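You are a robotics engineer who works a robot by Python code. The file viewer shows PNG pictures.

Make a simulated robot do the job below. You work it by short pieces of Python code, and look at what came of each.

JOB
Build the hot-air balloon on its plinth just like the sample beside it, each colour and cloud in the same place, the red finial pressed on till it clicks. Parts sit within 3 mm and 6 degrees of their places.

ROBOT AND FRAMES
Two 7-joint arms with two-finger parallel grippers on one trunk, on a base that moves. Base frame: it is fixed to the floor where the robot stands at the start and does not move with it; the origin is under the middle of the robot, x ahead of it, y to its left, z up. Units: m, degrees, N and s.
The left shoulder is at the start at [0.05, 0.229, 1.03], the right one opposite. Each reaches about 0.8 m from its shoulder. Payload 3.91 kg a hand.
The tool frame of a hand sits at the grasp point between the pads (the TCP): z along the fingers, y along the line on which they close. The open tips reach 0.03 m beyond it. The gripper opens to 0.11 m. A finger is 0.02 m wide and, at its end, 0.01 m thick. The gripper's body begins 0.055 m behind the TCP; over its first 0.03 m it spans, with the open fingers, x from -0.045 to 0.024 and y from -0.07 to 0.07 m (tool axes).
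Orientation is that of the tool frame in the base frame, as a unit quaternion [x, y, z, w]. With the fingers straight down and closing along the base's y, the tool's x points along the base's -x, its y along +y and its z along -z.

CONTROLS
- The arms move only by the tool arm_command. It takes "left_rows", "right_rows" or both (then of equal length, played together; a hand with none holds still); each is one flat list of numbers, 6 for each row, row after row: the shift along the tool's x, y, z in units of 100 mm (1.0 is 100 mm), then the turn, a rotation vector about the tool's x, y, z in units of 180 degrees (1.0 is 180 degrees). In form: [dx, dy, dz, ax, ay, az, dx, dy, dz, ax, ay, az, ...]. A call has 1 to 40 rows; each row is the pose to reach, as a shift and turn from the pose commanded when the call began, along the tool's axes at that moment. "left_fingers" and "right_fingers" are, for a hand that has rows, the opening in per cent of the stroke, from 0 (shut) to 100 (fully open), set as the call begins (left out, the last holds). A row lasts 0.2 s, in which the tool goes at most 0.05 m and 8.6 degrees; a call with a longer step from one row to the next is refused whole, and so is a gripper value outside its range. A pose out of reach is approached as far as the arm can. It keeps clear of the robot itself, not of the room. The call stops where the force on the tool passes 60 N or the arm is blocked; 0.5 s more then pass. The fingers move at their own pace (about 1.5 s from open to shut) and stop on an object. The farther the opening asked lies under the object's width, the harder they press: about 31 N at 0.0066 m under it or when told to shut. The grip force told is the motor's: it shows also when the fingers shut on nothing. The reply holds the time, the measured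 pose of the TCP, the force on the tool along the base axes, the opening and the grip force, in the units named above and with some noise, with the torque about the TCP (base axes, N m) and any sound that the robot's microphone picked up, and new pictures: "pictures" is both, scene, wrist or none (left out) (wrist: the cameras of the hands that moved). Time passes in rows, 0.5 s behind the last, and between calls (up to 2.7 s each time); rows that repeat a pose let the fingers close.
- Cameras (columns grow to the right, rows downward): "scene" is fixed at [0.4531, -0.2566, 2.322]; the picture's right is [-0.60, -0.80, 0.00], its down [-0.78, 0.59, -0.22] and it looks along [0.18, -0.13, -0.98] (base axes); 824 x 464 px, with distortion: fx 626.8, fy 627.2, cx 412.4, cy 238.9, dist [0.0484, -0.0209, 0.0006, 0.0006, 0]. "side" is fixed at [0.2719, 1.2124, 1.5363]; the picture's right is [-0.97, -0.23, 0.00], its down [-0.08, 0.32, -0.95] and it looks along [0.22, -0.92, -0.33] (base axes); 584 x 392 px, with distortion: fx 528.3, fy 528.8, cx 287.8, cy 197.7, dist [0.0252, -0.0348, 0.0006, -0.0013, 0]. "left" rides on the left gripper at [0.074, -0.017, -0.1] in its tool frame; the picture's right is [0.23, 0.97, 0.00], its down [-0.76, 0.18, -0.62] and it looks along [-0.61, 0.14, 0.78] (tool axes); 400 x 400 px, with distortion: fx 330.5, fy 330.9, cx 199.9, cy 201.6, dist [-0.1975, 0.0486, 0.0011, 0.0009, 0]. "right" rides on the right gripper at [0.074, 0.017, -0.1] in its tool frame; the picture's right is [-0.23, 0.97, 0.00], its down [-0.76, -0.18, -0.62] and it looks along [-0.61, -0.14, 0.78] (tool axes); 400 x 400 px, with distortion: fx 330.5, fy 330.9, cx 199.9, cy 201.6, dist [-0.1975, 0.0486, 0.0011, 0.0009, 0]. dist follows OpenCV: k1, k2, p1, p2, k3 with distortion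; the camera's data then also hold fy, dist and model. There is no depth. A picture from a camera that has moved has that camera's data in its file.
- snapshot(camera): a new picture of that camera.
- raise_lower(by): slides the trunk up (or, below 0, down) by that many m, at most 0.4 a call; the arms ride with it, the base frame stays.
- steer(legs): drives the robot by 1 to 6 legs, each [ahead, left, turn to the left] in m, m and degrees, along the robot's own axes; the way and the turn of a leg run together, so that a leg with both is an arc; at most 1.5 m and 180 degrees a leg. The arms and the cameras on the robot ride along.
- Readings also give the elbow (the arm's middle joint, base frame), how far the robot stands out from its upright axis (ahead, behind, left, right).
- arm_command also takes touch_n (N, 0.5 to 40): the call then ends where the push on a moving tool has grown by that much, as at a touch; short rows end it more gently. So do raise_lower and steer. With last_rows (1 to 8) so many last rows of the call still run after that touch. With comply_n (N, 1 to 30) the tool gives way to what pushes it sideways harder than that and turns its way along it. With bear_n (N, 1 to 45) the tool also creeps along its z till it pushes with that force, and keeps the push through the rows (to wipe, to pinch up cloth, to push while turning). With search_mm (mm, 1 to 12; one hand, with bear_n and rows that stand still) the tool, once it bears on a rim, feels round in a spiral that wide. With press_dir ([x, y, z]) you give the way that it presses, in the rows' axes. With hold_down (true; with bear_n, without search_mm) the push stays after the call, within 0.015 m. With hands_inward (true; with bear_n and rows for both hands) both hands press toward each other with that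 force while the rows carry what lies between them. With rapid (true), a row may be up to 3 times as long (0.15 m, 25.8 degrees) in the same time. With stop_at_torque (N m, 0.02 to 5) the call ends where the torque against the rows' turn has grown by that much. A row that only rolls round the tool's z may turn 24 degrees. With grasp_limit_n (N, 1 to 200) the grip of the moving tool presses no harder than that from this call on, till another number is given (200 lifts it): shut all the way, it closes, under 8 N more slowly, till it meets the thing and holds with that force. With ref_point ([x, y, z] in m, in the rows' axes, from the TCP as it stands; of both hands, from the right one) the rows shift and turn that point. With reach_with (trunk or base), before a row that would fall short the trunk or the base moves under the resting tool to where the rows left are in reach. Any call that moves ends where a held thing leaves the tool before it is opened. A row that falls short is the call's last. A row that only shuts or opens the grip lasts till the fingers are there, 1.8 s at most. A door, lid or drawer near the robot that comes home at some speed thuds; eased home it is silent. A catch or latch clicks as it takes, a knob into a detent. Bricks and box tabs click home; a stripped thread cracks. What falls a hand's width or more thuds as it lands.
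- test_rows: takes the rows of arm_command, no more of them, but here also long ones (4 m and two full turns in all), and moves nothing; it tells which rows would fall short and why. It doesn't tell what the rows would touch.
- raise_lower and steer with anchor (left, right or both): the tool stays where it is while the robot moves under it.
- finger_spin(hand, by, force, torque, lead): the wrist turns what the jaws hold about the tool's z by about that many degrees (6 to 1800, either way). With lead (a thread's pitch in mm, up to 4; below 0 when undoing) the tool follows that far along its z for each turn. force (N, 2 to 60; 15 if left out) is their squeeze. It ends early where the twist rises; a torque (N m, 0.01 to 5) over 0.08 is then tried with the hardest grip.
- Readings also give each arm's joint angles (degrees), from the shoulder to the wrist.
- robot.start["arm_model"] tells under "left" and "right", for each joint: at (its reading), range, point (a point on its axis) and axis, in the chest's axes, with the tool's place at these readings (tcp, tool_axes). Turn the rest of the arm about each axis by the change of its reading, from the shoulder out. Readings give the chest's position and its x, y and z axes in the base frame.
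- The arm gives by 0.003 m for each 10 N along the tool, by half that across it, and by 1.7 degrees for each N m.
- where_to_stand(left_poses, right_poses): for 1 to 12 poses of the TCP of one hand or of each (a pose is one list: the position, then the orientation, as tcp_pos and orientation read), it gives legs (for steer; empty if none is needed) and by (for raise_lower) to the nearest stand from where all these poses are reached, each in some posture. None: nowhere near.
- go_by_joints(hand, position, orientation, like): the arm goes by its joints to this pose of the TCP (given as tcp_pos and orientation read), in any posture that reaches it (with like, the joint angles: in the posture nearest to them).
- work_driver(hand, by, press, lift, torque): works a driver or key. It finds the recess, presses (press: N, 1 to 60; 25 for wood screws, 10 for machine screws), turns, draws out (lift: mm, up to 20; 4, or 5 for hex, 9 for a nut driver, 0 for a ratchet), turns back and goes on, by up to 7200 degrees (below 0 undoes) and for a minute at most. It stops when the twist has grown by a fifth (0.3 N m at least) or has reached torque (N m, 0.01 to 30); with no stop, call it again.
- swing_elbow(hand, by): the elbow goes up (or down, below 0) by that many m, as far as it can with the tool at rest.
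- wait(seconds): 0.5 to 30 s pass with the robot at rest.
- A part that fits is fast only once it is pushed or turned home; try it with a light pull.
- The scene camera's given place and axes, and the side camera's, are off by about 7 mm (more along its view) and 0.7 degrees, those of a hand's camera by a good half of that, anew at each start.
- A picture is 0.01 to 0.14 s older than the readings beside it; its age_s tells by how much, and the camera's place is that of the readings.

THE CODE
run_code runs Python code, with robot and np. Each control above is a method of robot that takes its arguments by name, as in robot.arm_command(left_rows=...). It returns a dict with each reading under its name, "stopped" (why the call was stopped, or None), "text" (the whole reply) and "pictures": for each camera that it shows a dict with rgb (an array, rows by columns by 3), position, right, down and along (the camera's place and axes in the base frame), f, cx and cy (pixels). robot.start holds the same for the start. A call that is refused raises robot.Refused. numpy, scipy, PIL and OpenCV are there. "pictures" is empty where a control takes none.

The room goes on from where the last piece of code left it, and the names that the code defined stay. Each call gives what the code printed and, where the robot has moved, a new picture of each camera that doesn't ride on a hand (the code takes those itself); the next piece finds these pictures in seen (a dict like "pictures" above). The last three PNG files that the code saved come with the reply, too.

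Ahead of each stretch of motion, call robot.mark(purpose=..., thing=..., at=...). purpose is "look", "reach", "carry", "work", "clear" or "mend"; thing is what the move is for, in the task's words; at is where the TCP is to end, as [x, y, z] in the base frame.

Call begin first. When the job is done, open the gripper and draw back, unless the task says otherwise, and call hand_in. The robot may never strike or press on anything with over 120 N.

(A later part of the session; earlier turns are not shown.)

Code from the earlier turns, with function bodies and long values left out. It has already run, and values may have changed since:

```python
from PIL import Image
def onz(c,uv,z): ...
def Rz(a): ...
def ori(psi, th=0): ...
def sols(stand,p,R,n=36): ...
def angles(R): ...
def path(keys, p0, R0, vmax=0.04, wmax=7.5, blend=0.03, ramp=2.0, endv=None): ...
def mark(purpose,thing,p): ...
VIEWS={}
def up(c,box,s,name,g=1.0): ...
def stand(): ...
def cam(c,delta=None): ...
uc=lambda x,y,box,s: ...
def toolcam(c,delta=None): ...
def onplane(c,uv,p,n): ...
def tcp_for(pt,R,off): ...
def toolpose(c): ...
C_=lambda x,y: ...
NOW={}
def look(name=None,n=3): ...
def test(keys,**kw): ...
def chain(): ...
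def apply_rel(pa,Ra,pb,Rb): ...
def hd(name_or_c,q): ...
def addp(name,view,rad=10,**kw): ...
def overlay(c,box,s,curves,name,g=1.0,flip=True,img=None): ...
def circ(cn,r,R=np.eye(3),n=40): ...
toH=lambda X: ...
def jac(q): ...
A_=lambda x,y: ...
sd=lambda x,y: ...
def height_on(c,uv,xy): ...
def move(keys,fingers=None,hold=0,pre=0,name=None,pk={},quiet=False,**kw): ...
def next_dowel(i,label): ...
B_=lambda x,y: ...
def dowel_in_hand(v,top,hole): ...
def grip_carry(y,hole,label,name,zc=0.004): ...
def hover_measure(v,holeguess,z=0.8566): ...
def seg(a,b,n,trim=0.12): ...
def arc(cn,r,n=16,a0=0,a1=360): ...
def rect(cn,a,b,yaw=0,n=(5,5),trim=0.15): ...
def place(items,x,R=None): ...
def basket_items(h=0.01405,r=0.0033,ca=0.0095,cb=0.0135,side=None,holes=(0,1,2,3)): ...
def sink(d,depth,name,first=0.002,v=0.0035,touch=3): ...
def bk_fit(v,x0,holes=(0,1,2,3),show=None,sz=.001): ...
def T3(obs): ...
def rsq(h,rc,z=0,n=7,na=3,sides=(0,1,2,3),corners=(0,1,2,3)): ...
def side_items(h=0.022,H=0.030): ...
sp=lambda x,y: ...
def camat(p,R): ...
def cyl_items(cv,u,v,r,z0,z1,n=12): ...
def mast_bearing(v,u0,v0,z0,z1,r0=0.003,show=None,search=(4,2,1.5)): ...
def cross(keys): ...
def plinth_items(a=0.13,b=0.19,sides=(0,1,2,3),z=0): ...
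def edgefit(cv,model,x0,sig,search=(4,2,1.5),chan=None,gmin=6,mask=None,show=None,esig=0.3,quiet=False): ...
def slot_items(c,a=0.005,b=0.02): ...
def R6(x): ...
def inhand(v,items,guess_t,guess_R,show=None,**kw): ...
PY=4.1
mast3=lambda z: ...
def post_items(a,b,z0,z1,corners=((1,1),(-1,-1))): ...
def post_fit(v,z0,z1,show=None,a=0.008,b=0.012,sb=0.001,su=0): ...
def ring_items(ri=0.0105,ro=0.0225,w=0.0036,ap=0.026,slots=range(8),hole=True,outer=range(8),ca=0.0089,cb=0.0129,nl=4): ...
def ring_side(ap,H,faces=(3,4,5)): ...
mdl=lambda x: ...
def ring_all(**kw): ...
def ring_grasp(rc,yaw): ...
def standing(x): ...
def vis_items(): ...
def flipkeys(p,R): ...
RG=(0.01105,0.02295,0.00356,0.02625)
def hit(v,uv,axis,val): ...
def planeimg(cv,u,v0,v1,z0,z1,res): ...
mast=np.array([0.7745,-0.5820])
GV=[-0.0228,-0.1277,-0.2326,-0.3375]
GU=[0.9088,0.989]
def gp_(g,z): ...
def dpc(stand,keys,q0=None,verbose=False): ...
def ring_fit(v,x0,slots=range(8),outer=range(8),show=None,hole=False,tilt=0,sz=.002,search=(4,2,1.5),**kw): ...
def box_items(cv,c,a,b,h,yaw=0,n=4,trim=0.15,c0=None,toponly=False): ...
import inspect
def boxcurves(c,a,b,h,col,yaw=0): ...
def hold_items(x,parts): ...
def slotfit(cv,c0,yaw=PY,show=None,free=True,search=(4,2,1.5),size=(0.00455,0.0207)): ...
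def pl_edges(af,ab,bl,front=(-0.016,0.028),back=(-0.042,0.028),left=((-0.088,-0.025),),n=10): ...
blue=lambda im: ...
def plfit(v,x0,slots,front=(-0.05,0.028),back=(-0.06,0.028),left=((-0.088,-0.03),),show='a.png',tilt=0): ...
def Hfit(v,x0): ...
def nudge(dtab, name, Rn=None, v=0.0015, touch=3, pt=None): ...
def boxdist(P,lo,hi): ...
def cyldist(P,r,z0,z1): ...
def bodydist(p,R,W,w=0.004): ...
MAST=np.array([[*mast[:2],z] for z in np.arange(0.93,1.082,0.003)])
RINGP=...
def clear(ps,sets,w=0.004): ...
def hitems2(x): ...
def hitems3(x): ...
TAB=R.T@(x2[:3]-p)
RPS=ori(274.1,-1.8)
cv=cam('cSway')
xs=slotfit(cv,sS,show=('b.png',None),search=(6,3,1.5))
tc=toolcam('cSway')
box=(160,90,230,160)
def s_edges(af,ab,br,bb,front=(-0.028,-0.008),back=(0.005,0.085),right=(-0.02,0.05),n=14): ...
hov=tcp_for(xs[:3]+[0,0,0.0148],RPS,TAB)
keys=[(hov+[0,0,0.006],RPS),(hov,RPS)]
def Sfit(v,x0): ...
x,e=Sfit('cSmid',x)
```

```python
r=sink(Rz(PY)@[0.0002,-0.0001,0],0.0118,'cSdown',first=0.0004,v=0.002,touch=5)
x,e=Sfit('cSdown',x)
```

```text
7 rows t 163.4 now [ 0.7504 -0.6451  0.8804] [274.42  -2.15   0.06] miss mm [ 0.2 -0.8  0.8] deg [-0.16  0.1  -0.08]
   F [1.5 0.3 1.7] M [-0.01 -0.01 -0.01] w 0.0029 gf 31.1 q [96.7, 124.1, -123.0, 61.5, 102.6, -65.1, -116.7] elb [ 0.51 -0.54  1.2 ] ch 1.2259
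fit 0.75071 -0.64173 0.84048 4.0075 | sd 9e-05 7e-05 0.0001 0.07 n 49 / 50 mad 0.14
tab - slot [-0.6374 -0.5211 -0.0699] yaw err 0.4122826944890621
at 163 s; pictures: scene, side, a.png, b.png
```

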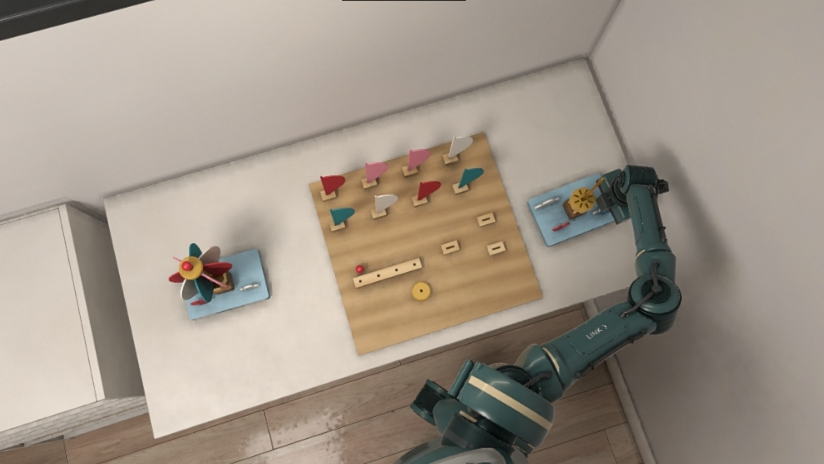

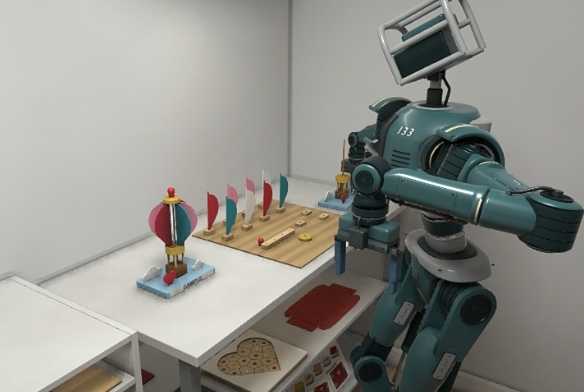

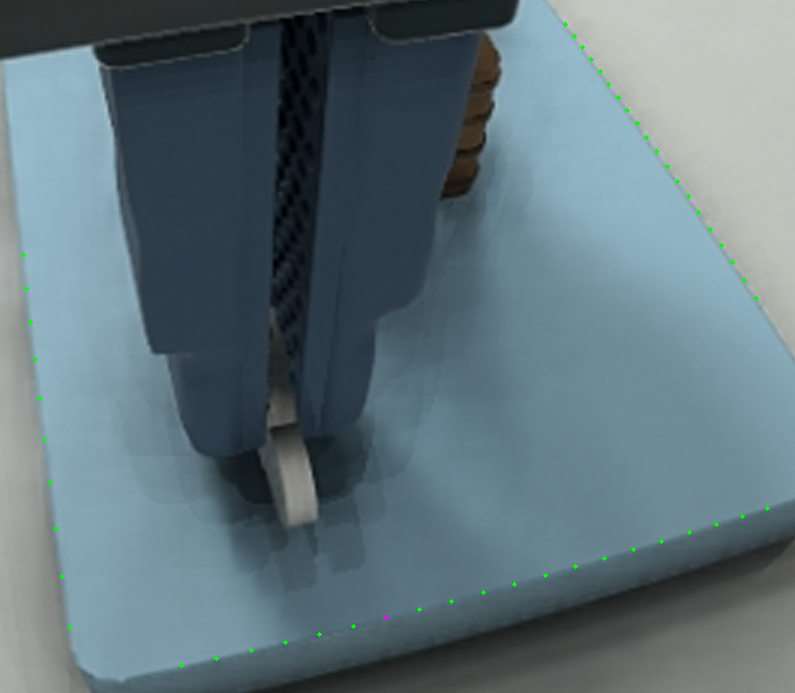

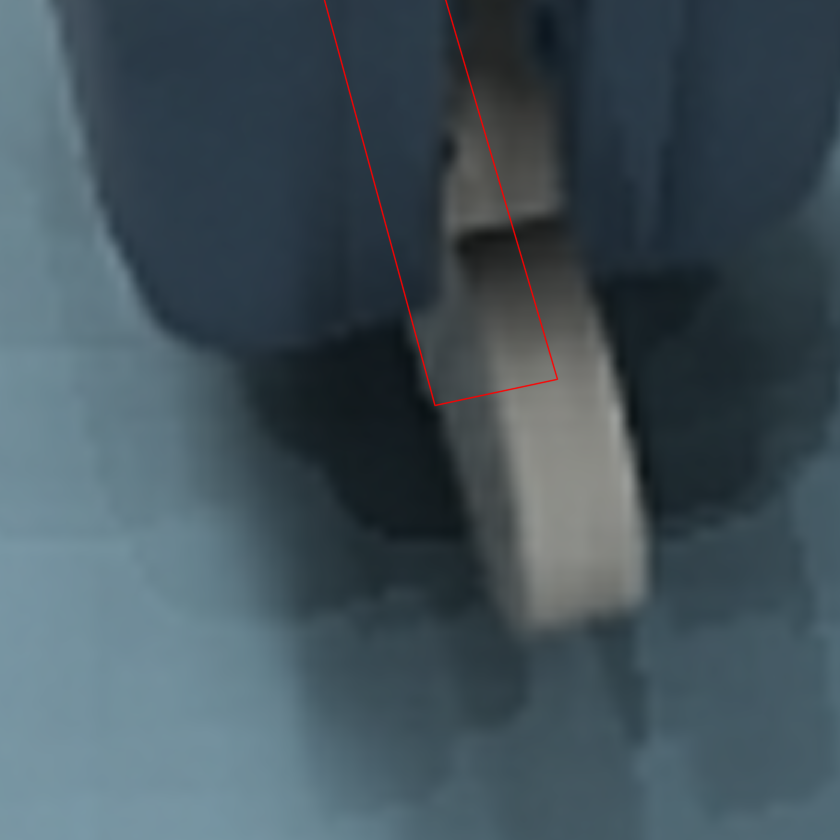

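```python
print(robot.start['arm_model']['right'][6] if isinstance(robot.start['arm_model']['right'],list) else [j['range'] for j in robot.start['arm_model']['right']['joints']] if 'joints' in robot.start['arm_model']['right'] else robot.start['arm_model']['right'])
JOBS=[('white',139,0,1,'A'),('red',274,0,2,'B'),('white',319,1,3,'B'),('teal',4,0,3,'B'),('pink',229,1,2,'B'),('teal',184,0,0,'B'),('pink',49,1,1,'B'),('red',94,1,0,'B')]
def near(p,R):
    Q,E=sols(stand(),p,R,48); 
    if len(Q)==0: return None
    m=(Q[:,5]<0)&(Q[:,2]<0)&(Q[:,0]>40)
    if not m.any(): return None
    i=np.argmin(np.abs(E[m][:,2]-1.21)); return np.round(Q[m][i]),np.round(E[m][i],2)
for col,g,i,j,md in JOBS:
    Rp=ori(270,-2.2) if md=='A' else ori(90,2.2); pp=np.array([GU[i],GV[j]-0.030,0.95])
    Rq=ori(g+0.1+(0 if md=='A' else 180),0); pq=np.r_[mast[:2]+0.0434*np.array([np.cos(np.radians(g)),np.sin(np.radians(g))]),1.0377]
    print(col,g,md,near(pp,Rp),near(pq,Rq))
```

```text
{'at': [-5.22, 119.53, 33.16, 108.9, -52.59, 102.55, -146.56], 'range': [[-66.0, 170.0], [-23.0, 147.0], [-147.0, 147.0], [2.0, 144.0], [-164.0, 164.0], [-115.0, 115.0], [-172.0, 172.0]], 'point': [[0.05, -0.1646, 0.0], [0.05, -0.229, 0.0], [0.0542, -0.3099, 0.0457], [0.0814, -0.4933, 0.1601], [0.1662, -0.4565, 0.1929], [0.3325, -0.347, 0.2372], [0.3325, -0.347, 0.1822]], 'axis': [[0.0, -1.0, 0.0], [-0.9959, 0.0, 0.0909], [0.0448, -0.8701, 0.4909], [-0.4785, 0.4127, 0.7751], [0.8151, 0.5369, 0.2173], [-0.55, 0.8351, -0.0003], [0.0003, -0.0002, -1.0]], 'slides': [False, False, False, False, False, False, False], 'tcp': [0.3326, -0.347, 0.0472], 'tool_axes': [[-1.0, 0.0013, -0.0003], [0.0013, 1.0, -0.0002], [0.0003, -0.0002, -1.0]]}
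white 139 A (array([  87.,   75., -103.,   84.,   92.,  -73.,  -38.]), array([ 0.72, -0.38,  1.22])) (array([ 92., 137., -90.,  96.,  89., -92.,  43.]), array([ 0.44, -0.54,  1.22]))
red 274 B (array([ 61.,  88., -76.,  85.,  92., -74., 129.]), array([ 0.67, -0.44,  1.22])) (array([ 93., 128., -89.,  73.,  87., -92.,  73.]), array([ 0.49, -0.54,  1.22]))
white 319 B (array([ 69.,  81., -83.,  50.,  99., -77., 100.]), array([ 0.7 , -0.41,  1.2 ])) (array([ 95., 123., -90.,  69.,  86., -93.,  30.]), array([ 0.52, -0.53,  1.21]))
teal 4 B (array([  92.,   98., -108.,   80.,   95.,  -74.,  114.]), array([ 0.64, -0.48,  1.22])) (array([ 93., 122., -90.,  74.,  88., -92.,  -9.]), array([ 0.52, -0.53,  1.22]))
pink 229 B (array([  89.,   74., -107.,   58.,  102.,  -73.,  115.]), array([ 0.72, -0.38,  1.22])) (array([ 96., 135., -89.,  82.,  85., -95., 121.]), array([ 0.45, -0.54,  1.21]))
teal 184 B (array([  90.,   59., -106.,   76.,   95.,  -73.,  150.]), array([ 0.75, -0.3 ,  1.22])) (array([ 94., 138., -89.,  91.,  87., -94., 172.]), array([ 0.43, -0.54,  1.21]))
pink 49 B (array([  89.,   62., -108.,   56.,  102.,  -73.,  125.]), array([ 0.74, -0.32,  1.22])) (array([ 99., 126., -91.,  84.,  84., -96., -48.]), array([ 0.5 , -0.54,  1.2 ]))
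red 94 B (array([  88.,   46., -109.,   45.,  105.,  -74.,  129.]), array([ 0.75, -0.23,  1.21])) (array([ 94., 131., -90.,  93.,  88., -93., -90.]), array([ 0.47, -0.54,  1.21]))
at 163 s; pictures: none, as the robot has not moved
```

```python
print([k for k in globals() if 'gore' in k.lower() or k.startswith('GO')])
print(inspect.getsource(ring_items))
# gore outline in its own frame: s outward from the inner edge, h up from the tab's bottom
GOUT=np.array([(0,0),(11.2,0),(11.2,18),(24,32),(38,50),(49,70),(53.5,88),(50,106),(40,122),(24,136),(4.7,142.4),(4.7,151.4),(0,151.4)])/1000
def ringcurves(c,yaw):
    cur=[]
    for k in range(8):
        Rk=Rz(yaw+45*k); cur.append((np.array([[RG[0],-RG[2]/2,0],[RG[1],-RG[2]/2,0],[RG[1],RG[2]/2,0],[RG[0],RG[2]/2,0]])@Rk.T+c,(0,255,0),True))
    cur.append((np.array([Rz(yaw+22.5+45*k)@[RG[3]/np.cos(np.pi/8),0,0]+c for k in range(8)]),(255,255,0),True)); return cur
rc=np.r_[mast[:2],0.9323]; ims=[]
for md in 'AB':
    g=229.2; er=np.array([np.cos(np.radians(g)),np.sin(np.radians(g)),0]); et=np.cross([0,0,1],er)
    R=ori(g+(0 if md=='A' else 180),0); p=rc+er*0.0434+[0,0,1.0377-0.9323+0.020]
    cv=camat(p,R); cur=ringcurves(rc,4.2)
    for sg in(-1,1): cur.append((np.array([rc+er*(0.0114+s)+et*sg*0.0015+[0,0,0.002+h] for s,h in GOUT]),(255,0,0) if sg>0 else (255,0,255),True))
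    cur.append((np.array([rc,rc+[0,0,0.149]]),(0,255,255),False))
    ims.append(overlay(cv,(100,0,330,300),3,cur,None,img=VIEWS['cSway']['rgb']))
Image.fromarray(np.hstack(ims)).save('a.png')
```

```text
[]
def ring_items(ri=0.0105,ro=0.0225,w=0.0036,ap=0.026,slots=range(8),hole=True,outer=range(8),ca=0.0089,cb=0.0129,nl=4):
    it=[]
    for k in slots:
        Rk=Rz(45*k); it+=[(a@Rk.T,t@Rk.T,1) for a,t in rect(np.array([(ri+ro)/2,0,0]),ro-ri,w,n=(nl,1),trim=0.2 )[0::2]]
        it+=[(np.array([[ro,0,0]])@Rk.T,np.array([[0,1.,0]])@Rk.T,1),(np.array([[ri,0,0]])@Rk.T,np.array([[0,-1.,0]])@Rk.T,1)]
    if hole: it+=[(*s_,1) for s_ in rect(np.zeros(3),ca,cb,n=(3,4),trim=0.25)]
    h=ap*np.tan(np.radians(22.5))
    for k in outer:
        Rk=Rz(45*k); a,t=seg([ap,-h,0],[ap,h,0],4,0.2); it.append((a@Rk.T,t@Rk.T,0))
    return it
at 163 s; pictures: a.png
```

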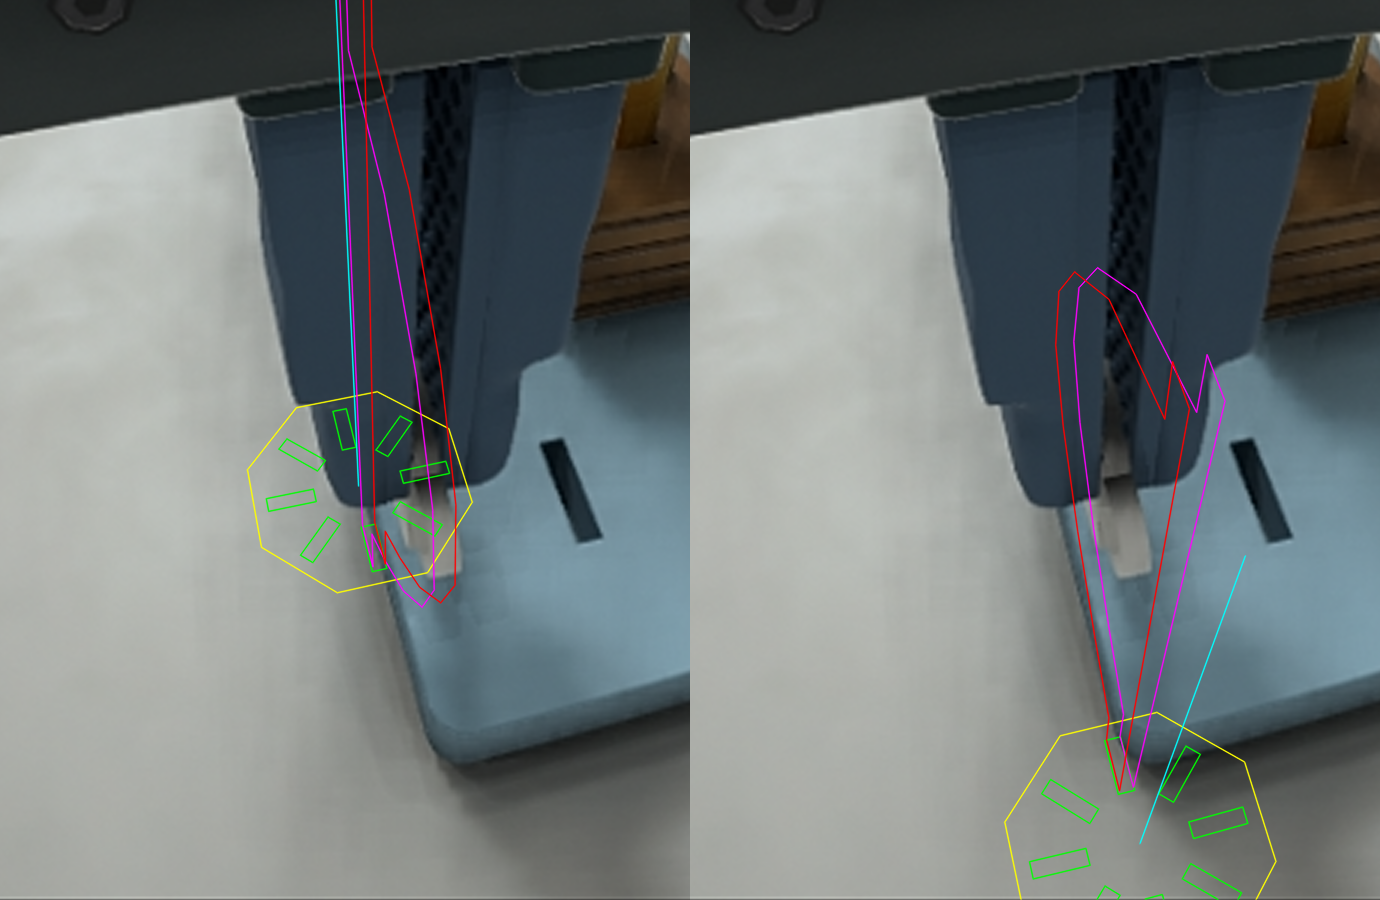

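```python
JOBS=[('white',319,1,3,'A'),('red',274,0,2,'A'),('pink',229,1,2,'A'),('teal',184,0,3,'A'),('white',139,0,1,'A'),('red',94,1,0,'A'),('teal',4,0,0,'B'),('pink',49,1,1,'B')]
def densify(P,step=0.005):
    out=[]
    for a,b in zip(P,np.roll(P,-1,0)):
        n=max(1,int(np.linalg.norm(b-a)/step)); out+=[a+(b-a)*k/n for k in range(n)]
    return np.array(out)
GD=densify(GOUT)
def gore_pts(o,az,lean=2.2):
    er=np.array([np.cos(np.radians(az)),np.sin(np.radians(az)),0]); l=np.radians(lean); ez=np.array([0,0,1.])
    return np.array(o)+GD[:,:1]*(er*np.cos(l)-ez*np.sin(l))+GD[:,1:]*(ez*np.cos(l)+er*np.sin(l))
INHOLD={(i,j):gore_pts([GU[i],GV[j]+0.0059,0.8266],270) for i in(0,1) for j in range(4)}
PLACED={}
def obst(skip=None):
    d=dict(mast=MAST,ring=RINGP)
    o=[v for k,v in INHOLD.items() if k!=skip]
    if o: d['gores']=np.vstack(o)
    if PLACED: d['placed']=np.vstack(list(PLACED.values()))
    return d
def pickpose(i,j,md): return np.array([GU[i],GV[j]-0.0308,0.9490]),(ori(270,-2.2) if md=='A' else ori(90,2.2))
col,g,i,j,md=JOBS[0]; pg,RGp=pickpose(i,j,md); pre=pg+[0,0,0.064]
p0=NOW['p']
keys=[(p0+[0,0,0.028],NOW['R']),(np.r_[0.688,-0.635,0.945],NOW['R']),(np.r_[0.686,-0.52,1.01],RGp),(np.r_[0.80,-0.42,1.04],RGp),(pre+[-0.01,0,0.016],RGp),(pre,RGp)]
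pk=dict(vmax=0.035,blend=0.018,ramp=3)
clear(path(keys,p0,NOW['R'],vmax=0.006,blend=0.018),obst(),0.025); test(keys,**pk)
print(np.round([(q[0]-p0)*1000 for q in path(keys,p0,NOW['R'],**pk)],1)[:4])
```

```text
{'mast': (np.float64(22.4), 'wrist', 0), 'ring': (np.float64(6.1), 'block', 0), 'gores': (np.float64(20.7), 'fing', 97), 'wall v': np.float64(-0.7494)}
20 rows: every row is in reach
[[  0.    0.    5.7]
 [ -2.4   0.4  22.4]
 [-22.6   3.7  41.2]
 [-51.5   8.9  58.5]]
at 163 s; pictures: scene, side
```

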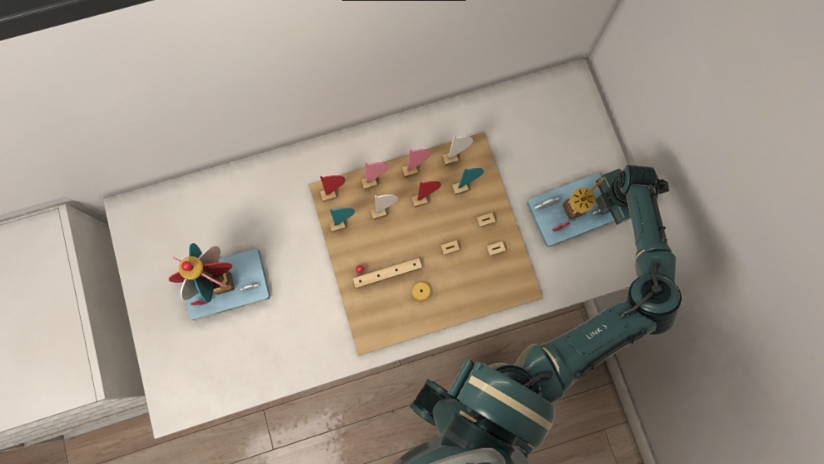

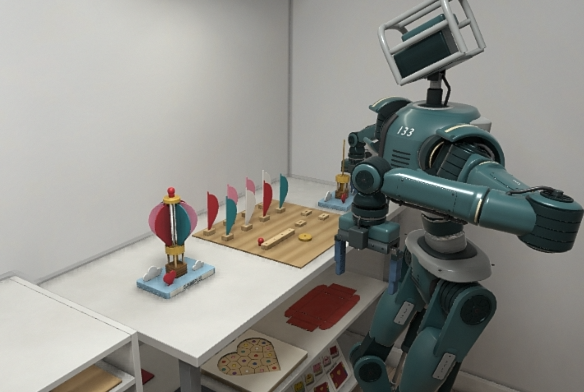

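```python
mark('clear','small cloud',p0+[0,0,0.034])
r=move([],fingers=23,pre=1,name='cSopen')
p0=NOW['p']; keys[0]=(p0+[0,0,0.034],NOW['R'])
mark('reach','white gore',pg)
r=move(keys,name='g0pre',pk=pk)
def gorecurves(o,az,lean=2.2,col=(255,0,0)):
    er=np.array([np.cos(np.radians(az)),np.sin(np.radians(az)),0]); l=np.radians(lean); ez=np.array([0,0,1.]); et=np.cross(ez,er)
    P=np.array(o)+GOUT[:,:1]*(er*np.cos(l)-ez*np.sin(l))+GOUT[:,1:]*(ez*np.cos(l)+er*np.sin(l))
    return [(P+et*s*0.0015,col,True) for s in(-1,1)]
cv=cam('g0pre'); hc=np.array([GU[i],GV[j],0.8425])
overlay(cv,(100,0,330,300),3,boxcurves(hc,.024,.034,.016,(255,0,0))+gorecurves([GU[i],GV[j]+0.0059,0.8266],270,col=(0,255,0)),'a.png')
up(cv,(100,0,330,300),3,'b.png')
```

```text
1 rows t 164.2 now [ 0.7511 -0.6442  0.8778] [274.52  -2.28   0.03] miss mm [ 0.7  1.  -2.6] deg [ 0.13 -0.02  0.1 ]
   F [ 0.1  0.  -0.6] M [-0.02  0.   -0.01] w 0.0247 gf 0.0 q [96.8, 124.1, -123.2, 61.6, 102.5, -65.0, -116.6] elb [ 0.51 -0.54  1.2 ] ch 1.2259
20 rows t 168.7 now [ 0.9896 -0.3687  1.013 ] [269.89  -1.96  -0.28] miss mm [ 0.6 -0.4 -0. ] deg [-0.24 -0.28 -0.11]
   F [0.7 0.2 0.3] M [-0.01 -0.01 -0.03] w 0.0247 gf 0.2 q [68.4, 82.3, -68.7, 52.2, 89.7, -87.5, -78.0] elb [ 0.69 -0.42  1.21] ch 1.2282
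at 169 s; pictures: scene, side, a.png, b.png
```

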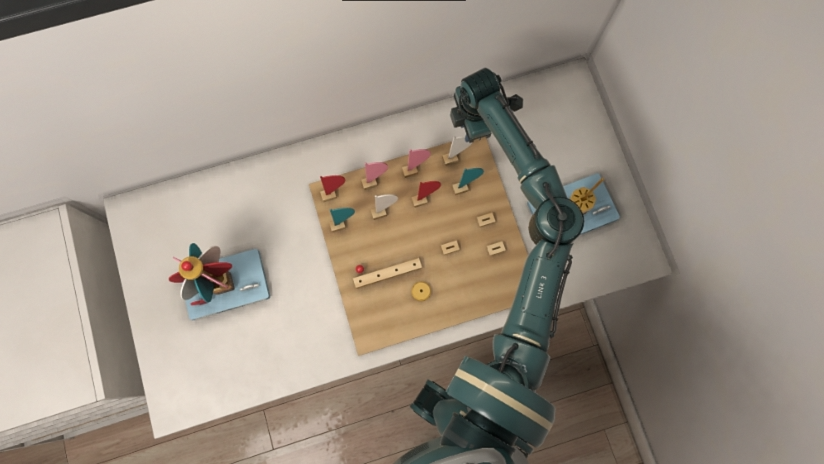

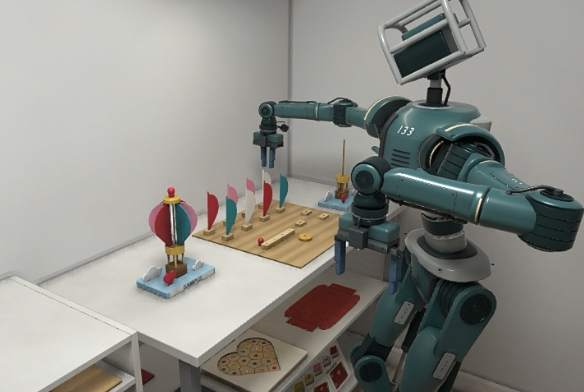

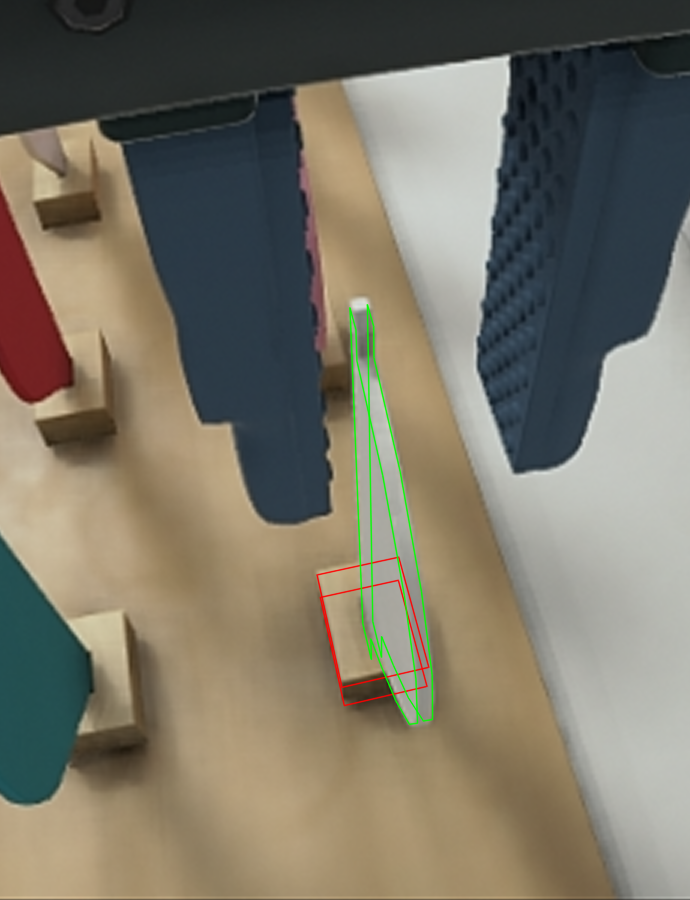

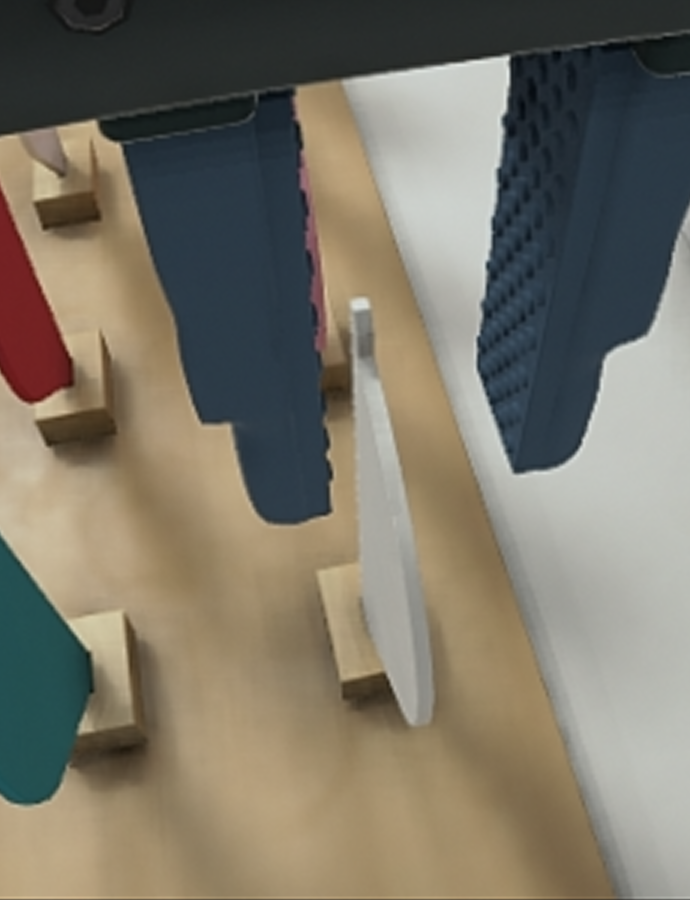

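```python
def gholdA(v,c0,show='b.png',search=(3,2,1.5),sz=0):
    parts=[((-11,17,0),(-3,17,0),5),((-11,-17,0),(-4,-17,0),5),((-12,15,0),(-12,-15,0),8)]
    return edgefit(cam(v),lambda x:hold_items(x,parts),c0,[.002,.002,sz],search=search,gmin=2,show=(show,None))
x=gholdA('g0pre',hc+[0,0.001,0]); print((x-hc)*1000)
pg=np.r_[x[0],x[1]-0.0308,0.9490]
r=move([(pg,RGp)],name='g0at',pk=dict(vmax=0.008,ramp=1.5),touch_n=2)
cv=cam('g0at')
overlay(cv,(100,0,330,300),3,boxcurves(x,.024,.034,.016,(255,0,0))+gorecurves([x[0],x[1]+0.0059,0.8266],270,col=(0,255,0)),'a.png')
up(cv,(170,70,260,160),10,'c.png')
```

```text
fit 0.98911 -0.33609 0.8425 | sd 9e-05 0.0001 0 n 18 / 18 mad 0.12
[0.1146 1.4148 0.    ]
10 rows t 171.9 now [ 0.9887 -0.3678  0.9504] [269.84  -2.06   0.1 ] miss mm [-0.4 -0.9  1.4] deg [-0.14  0.1  -0.16]
   F [ 0.4 -0.4 -0.6] M [-0.   -0.02  0.  ] w 0.0247 gf 0.1 q [60.1, 79.4, -70.8, 48.5, 94.9, -78.7, -79.8] elb [ 0.7  -0.41  1.2 ] ch 1.2282
at 172 s; pictures: scene, side, b.png, a.png, c.png
```

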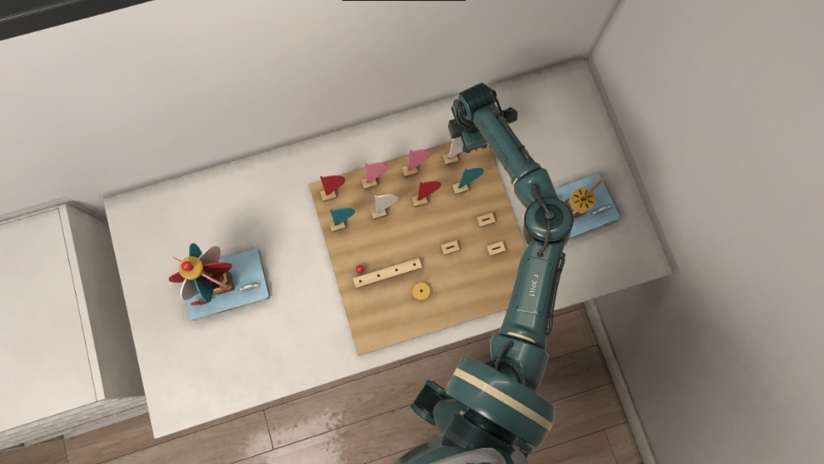

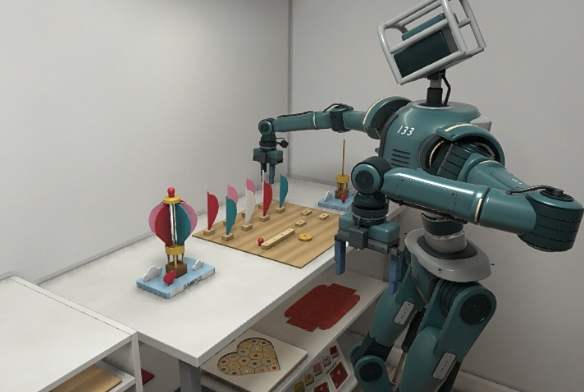

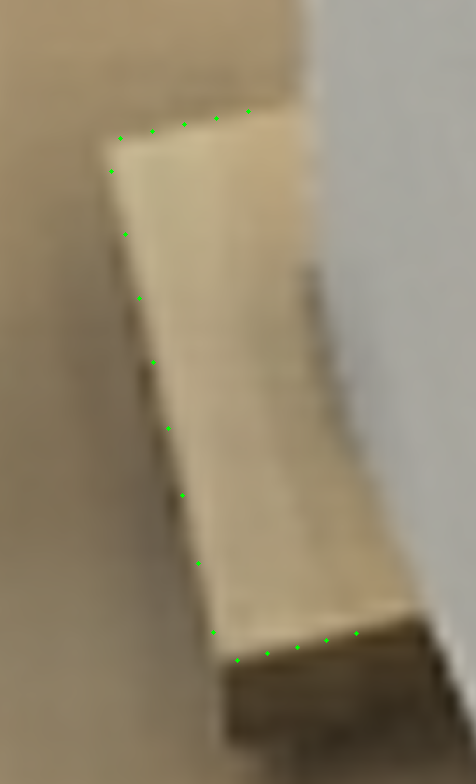

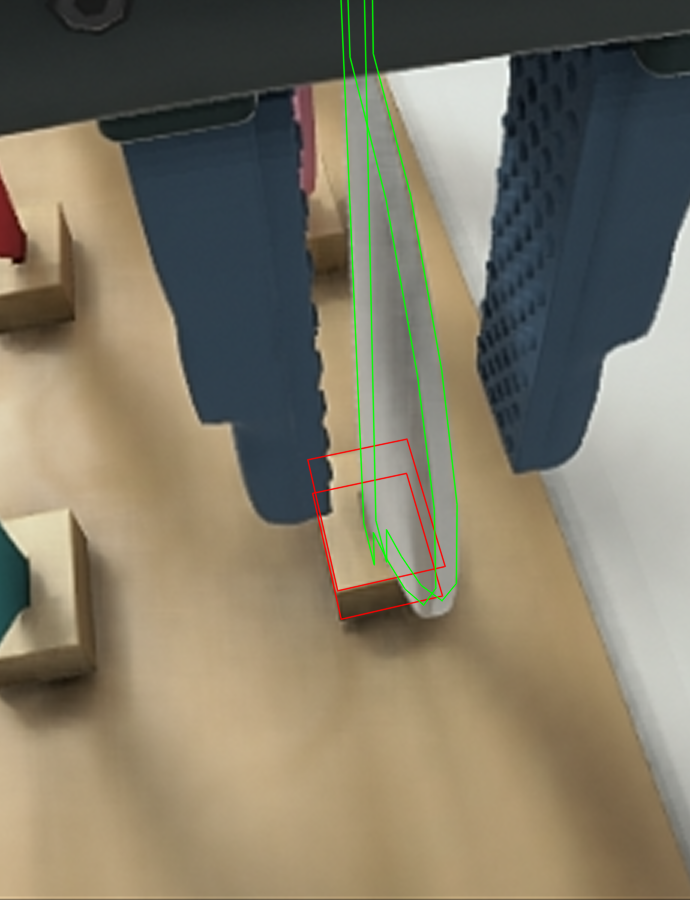

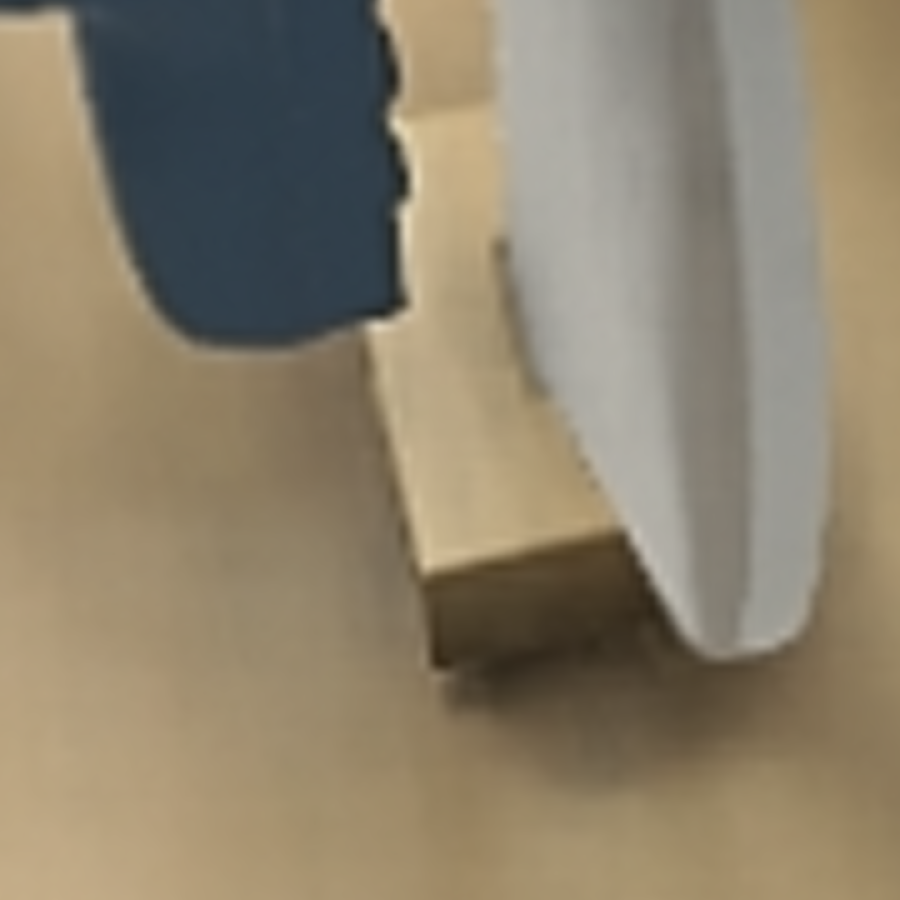

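```python
def gholdA2(v,c0,show='b.png',closed=False):
    parts=[((-11,-17,0),(-2,-17,0),6),((-12,-1 if closed else 1,0),(-12,-16,0),7),((-11,-17,-16),(-2,-17,-16),4)]
    if not closed: parts+=[((-7,17,0),(-3,17,0),4)]
    x=edgefit(cam(v),lambda x:hold_items(x,parts),c0,[.002,.002,0],search=(2.5,1.5),gmin=2,show=(show,None))
    p,R=toolpose(v); print('holder in tool',R.T@(x-p)*1000); return x
x=gholdA2('g0at',x); box=(170,70,260,160)
print(np.round((np.array([onz(cv,uc(a,b,box,10),x[2]) for a,b in [(497,240),(537,395)]])-x)*1000,2))
```

```text
fit 0.98882 -0.33641 0.8425 | sd 8e-05 8e-05 0 n 20 / 21 mad 0.13
holder in tool [-27.4575  -0.2373 108.9455]
[[-1.89  6.07  0.  ]
 [-1.88 -6.12  0.  ]]
at 172 s; pictures: b.png
```

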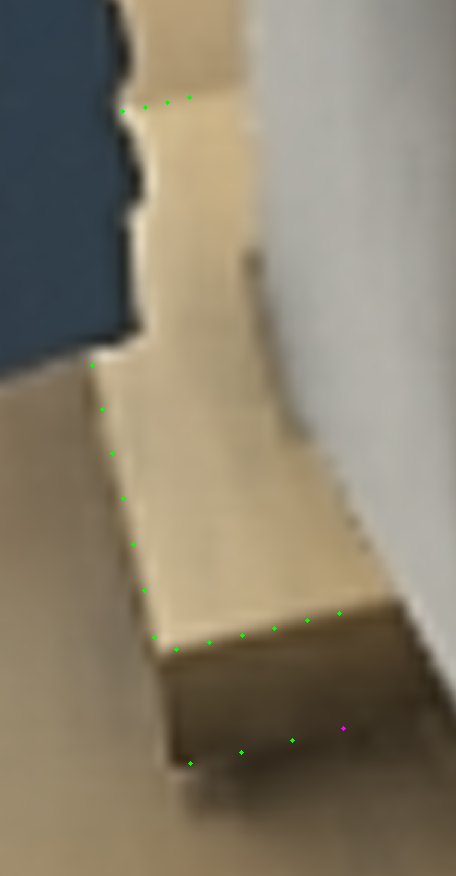

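```python
r=move([],fingers=0,pre=1,name='g0grip')
p,R=toolpose('g0grip'); x=gholdA2('g0grip',p+R@np.array([-0.02746,-0.0002,0.10895]),closed=True)
up(cam('g0grip'),box,10,'c.png')
```

```text
1 rows t 172.4 now [ 0.9887 -0.3678  0.9503] [269.84  -2.06   0.1 ] miss mm [ 0.   0.  -0.1] deg [-0. -0.  0.]
   F [ 0.8 -0.4 -1. ] M [ 0.   -0.01  0.  ] w 0.0027 gf 30.8 q [60.1, 79.4, -70.8, 48.5, 94.9, -78.6, -79.8] elb [ 0.7  -0.41  1.2 ] ch 1.2282
fit 0.98874 -0.33635 0.8424 | sd 8e-05 9e-05 0 n 16 / 17 mad 0.1
holder in tool [-27.5089  -0.1414 108.9519]
at 172 s; pictures: scene, side, b.png, c.png
```

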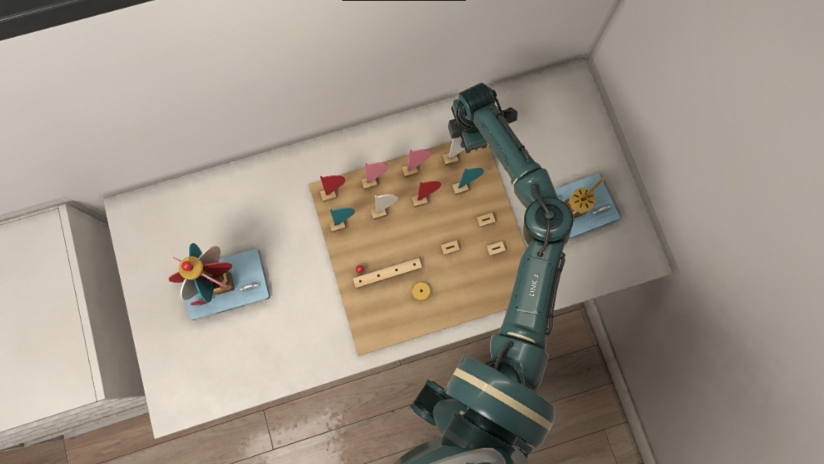

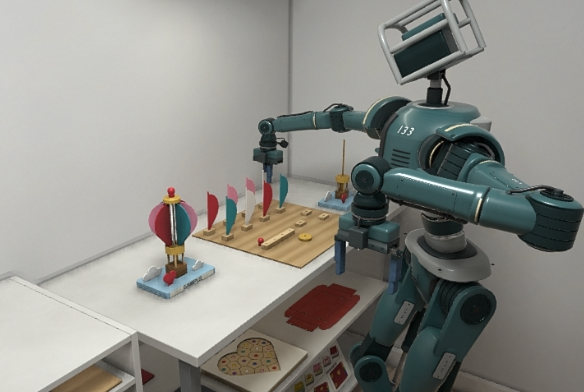

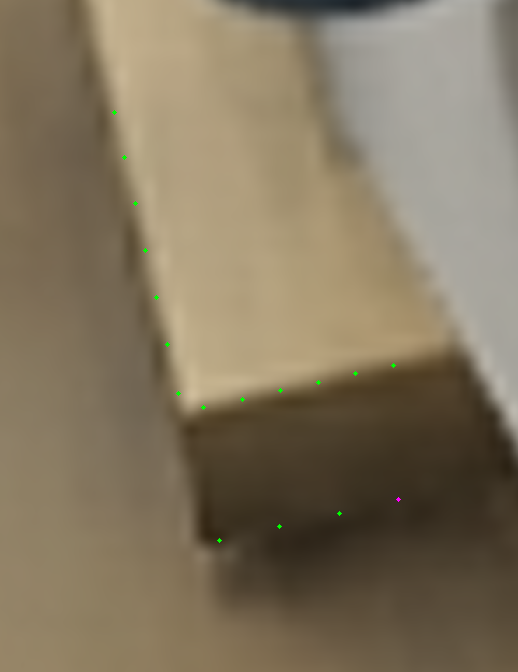

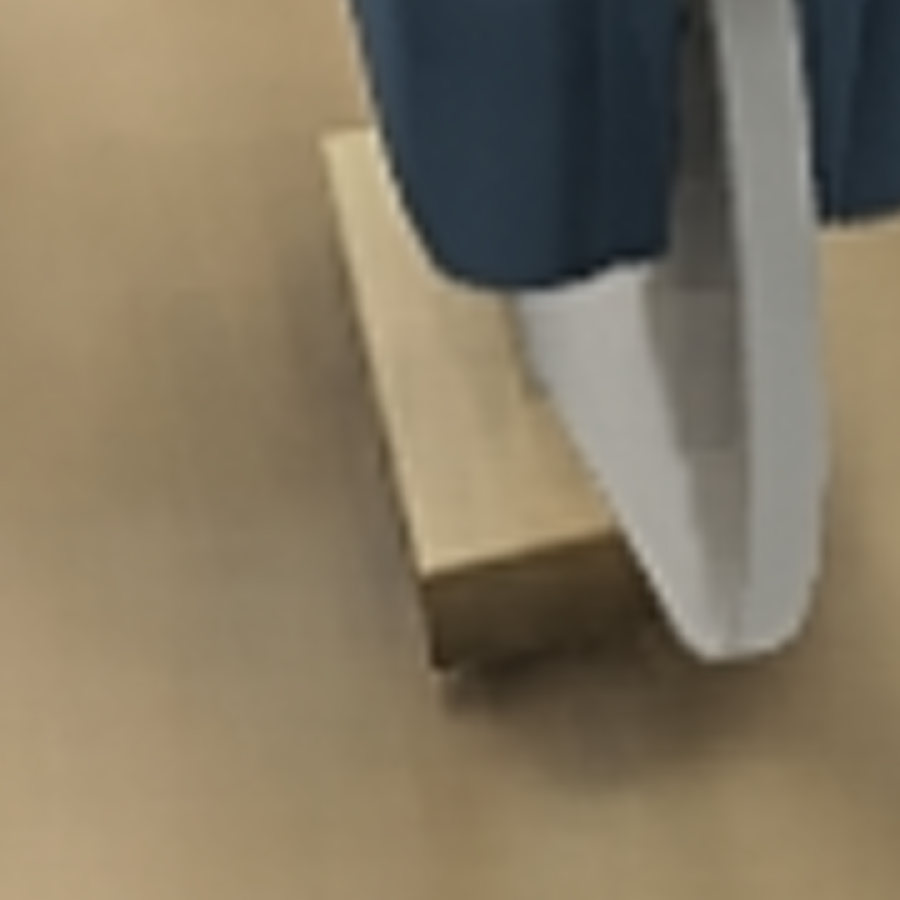

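```python
RCEN=np.array([0.7738,-0.5812,0.9320]); RYAW=4.15
def erad(g): a=np.radians(g-4+RYAW); return np.array([np.cos(a),np.sin(a),0])
def placepose(g,md,GT,h,rc=None,dr=0,th=0):
    rc=RCEN if rc is None else rc
    R=ori(g-4+RYAW+(0 if md=='A' else 180),th); return tcp_for(rc+erad(g)*(0.017+dr)+[0,0,h],R,GT),R
def heldpts(GT,md):
    s=1 if md=='A' else -1
    return np.c_[GT[0]+s*(GD[:,0]-0.0056),0*GD[:,0],GT[2]-GD[:,1]]
from scipy.spatial import cKDTree
def heldclear(ps,H,sets):
    out={}
    for nm,W in sets.items():
        T=cKDTree(W); d=[T.query(p+H@R.T)[0].min() for p,R in ps]; out[nm]=(round(float(min(d))*1000,1),int(np.argmin(d)),len(d))
    print('held',out)
GT=np.array([-0.0272,0,0.1249]); INHOLD.pop((i,j),None)
hov,RH=placepose(g,md,GT,0.006); p0=NOW['p']
keys=[(p0+[0,0,0.04],NOW['R']),(np.r_[0.95,-0.49,1.075],ori(288,0)),(placepose(g,md,GT,0.028,dr=0.035)[0],RH),(hov+[0,0,0.014],RH),(hov,RH)]
pk=dict(vmax=0.028,blend=0.014,ramp=3.5)
ps=path(keys,p0,NOW['R'],vmax=0.005,blend=0.014); clear(ps,obst()); heldclear(ps,heldpts(GT,md),obst()); test(keys,**pk)
ps=path(keys,p0,NOW['R'],**pk); print(np.round([(q[0]-p0)*1000 for q in ps],1)[:4],np.round([(q[0]-hov)*1000 for q in ps],1)[-4:])
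```

```text
{'mast': (np.float64(33.7), 'fing', 83), 'ring': (np.float64(100.8), 'fing', 85), 'gores': (np.float64(36.0), 'rail', 0), 'wall v': np.float64(-0.7159)}
held {'mast': (10.3, 83, 86), 'ring': (5.8, 85, 86), 'gores': (49.1, 5, 86)}
19 rows: every row is in reach
[[  0.    0.    3.8]
 [  0.   -0.   15.3]
 [ -0.4  -1.2  34.2]
 [ -5.9 -18.5  52.8]] [[ 17.6 -15.   19.3]
 [  4.   -3.5  13. ]
 [  0.    0.    3.8]
 [  0.    0.    0. ]]
at 172 s; pictures: scene, side
```

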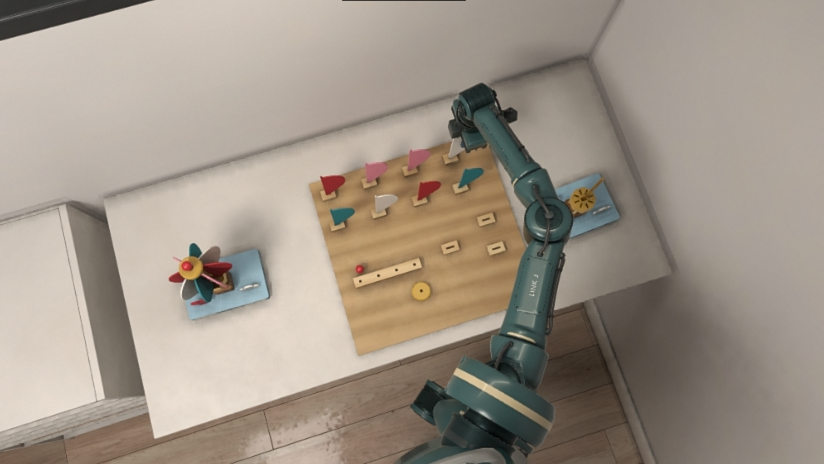

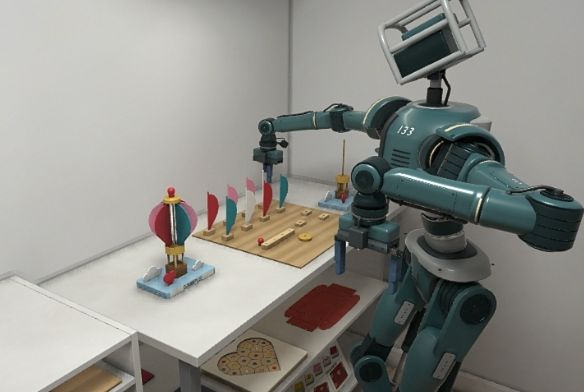

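```python
hov,RH=placepose(g,md,GT,0.0065,dr=0.001); keys[-2]=(hov+[0,0,0.014],RH); keys[-1]=(hov,RH)
mark('carry','white gore',placepose(g,md,GT,-0.018)[0])
r=move(keys,name='g0hov',pk=pk)
cv=cam('g0hov')
up(cv,(100,0,330,300),3,'b.png'); up(cv,(170,80,270,180),9,'c.png')
```

```text
19 rows t 176.5 now [ 0.8085 -0.6106  1.0622] [319.1   -0.26  -0.21] miss mm [ 0.5  0.1 -1.2] deg [ 0.33  0.06 -0.05]
   F [0.1 0.1 0.5] M [0.02 0.04 0.04] w 0.0021 gf 31.5 q [77.2, 122.7, -84.6, 68.3, 98.6, -87.7, -150.8] elb [ 0.52 -0.53  1.26] ch 1.2272
at 177 s; pictures: scene, side, b.png, c.png
```

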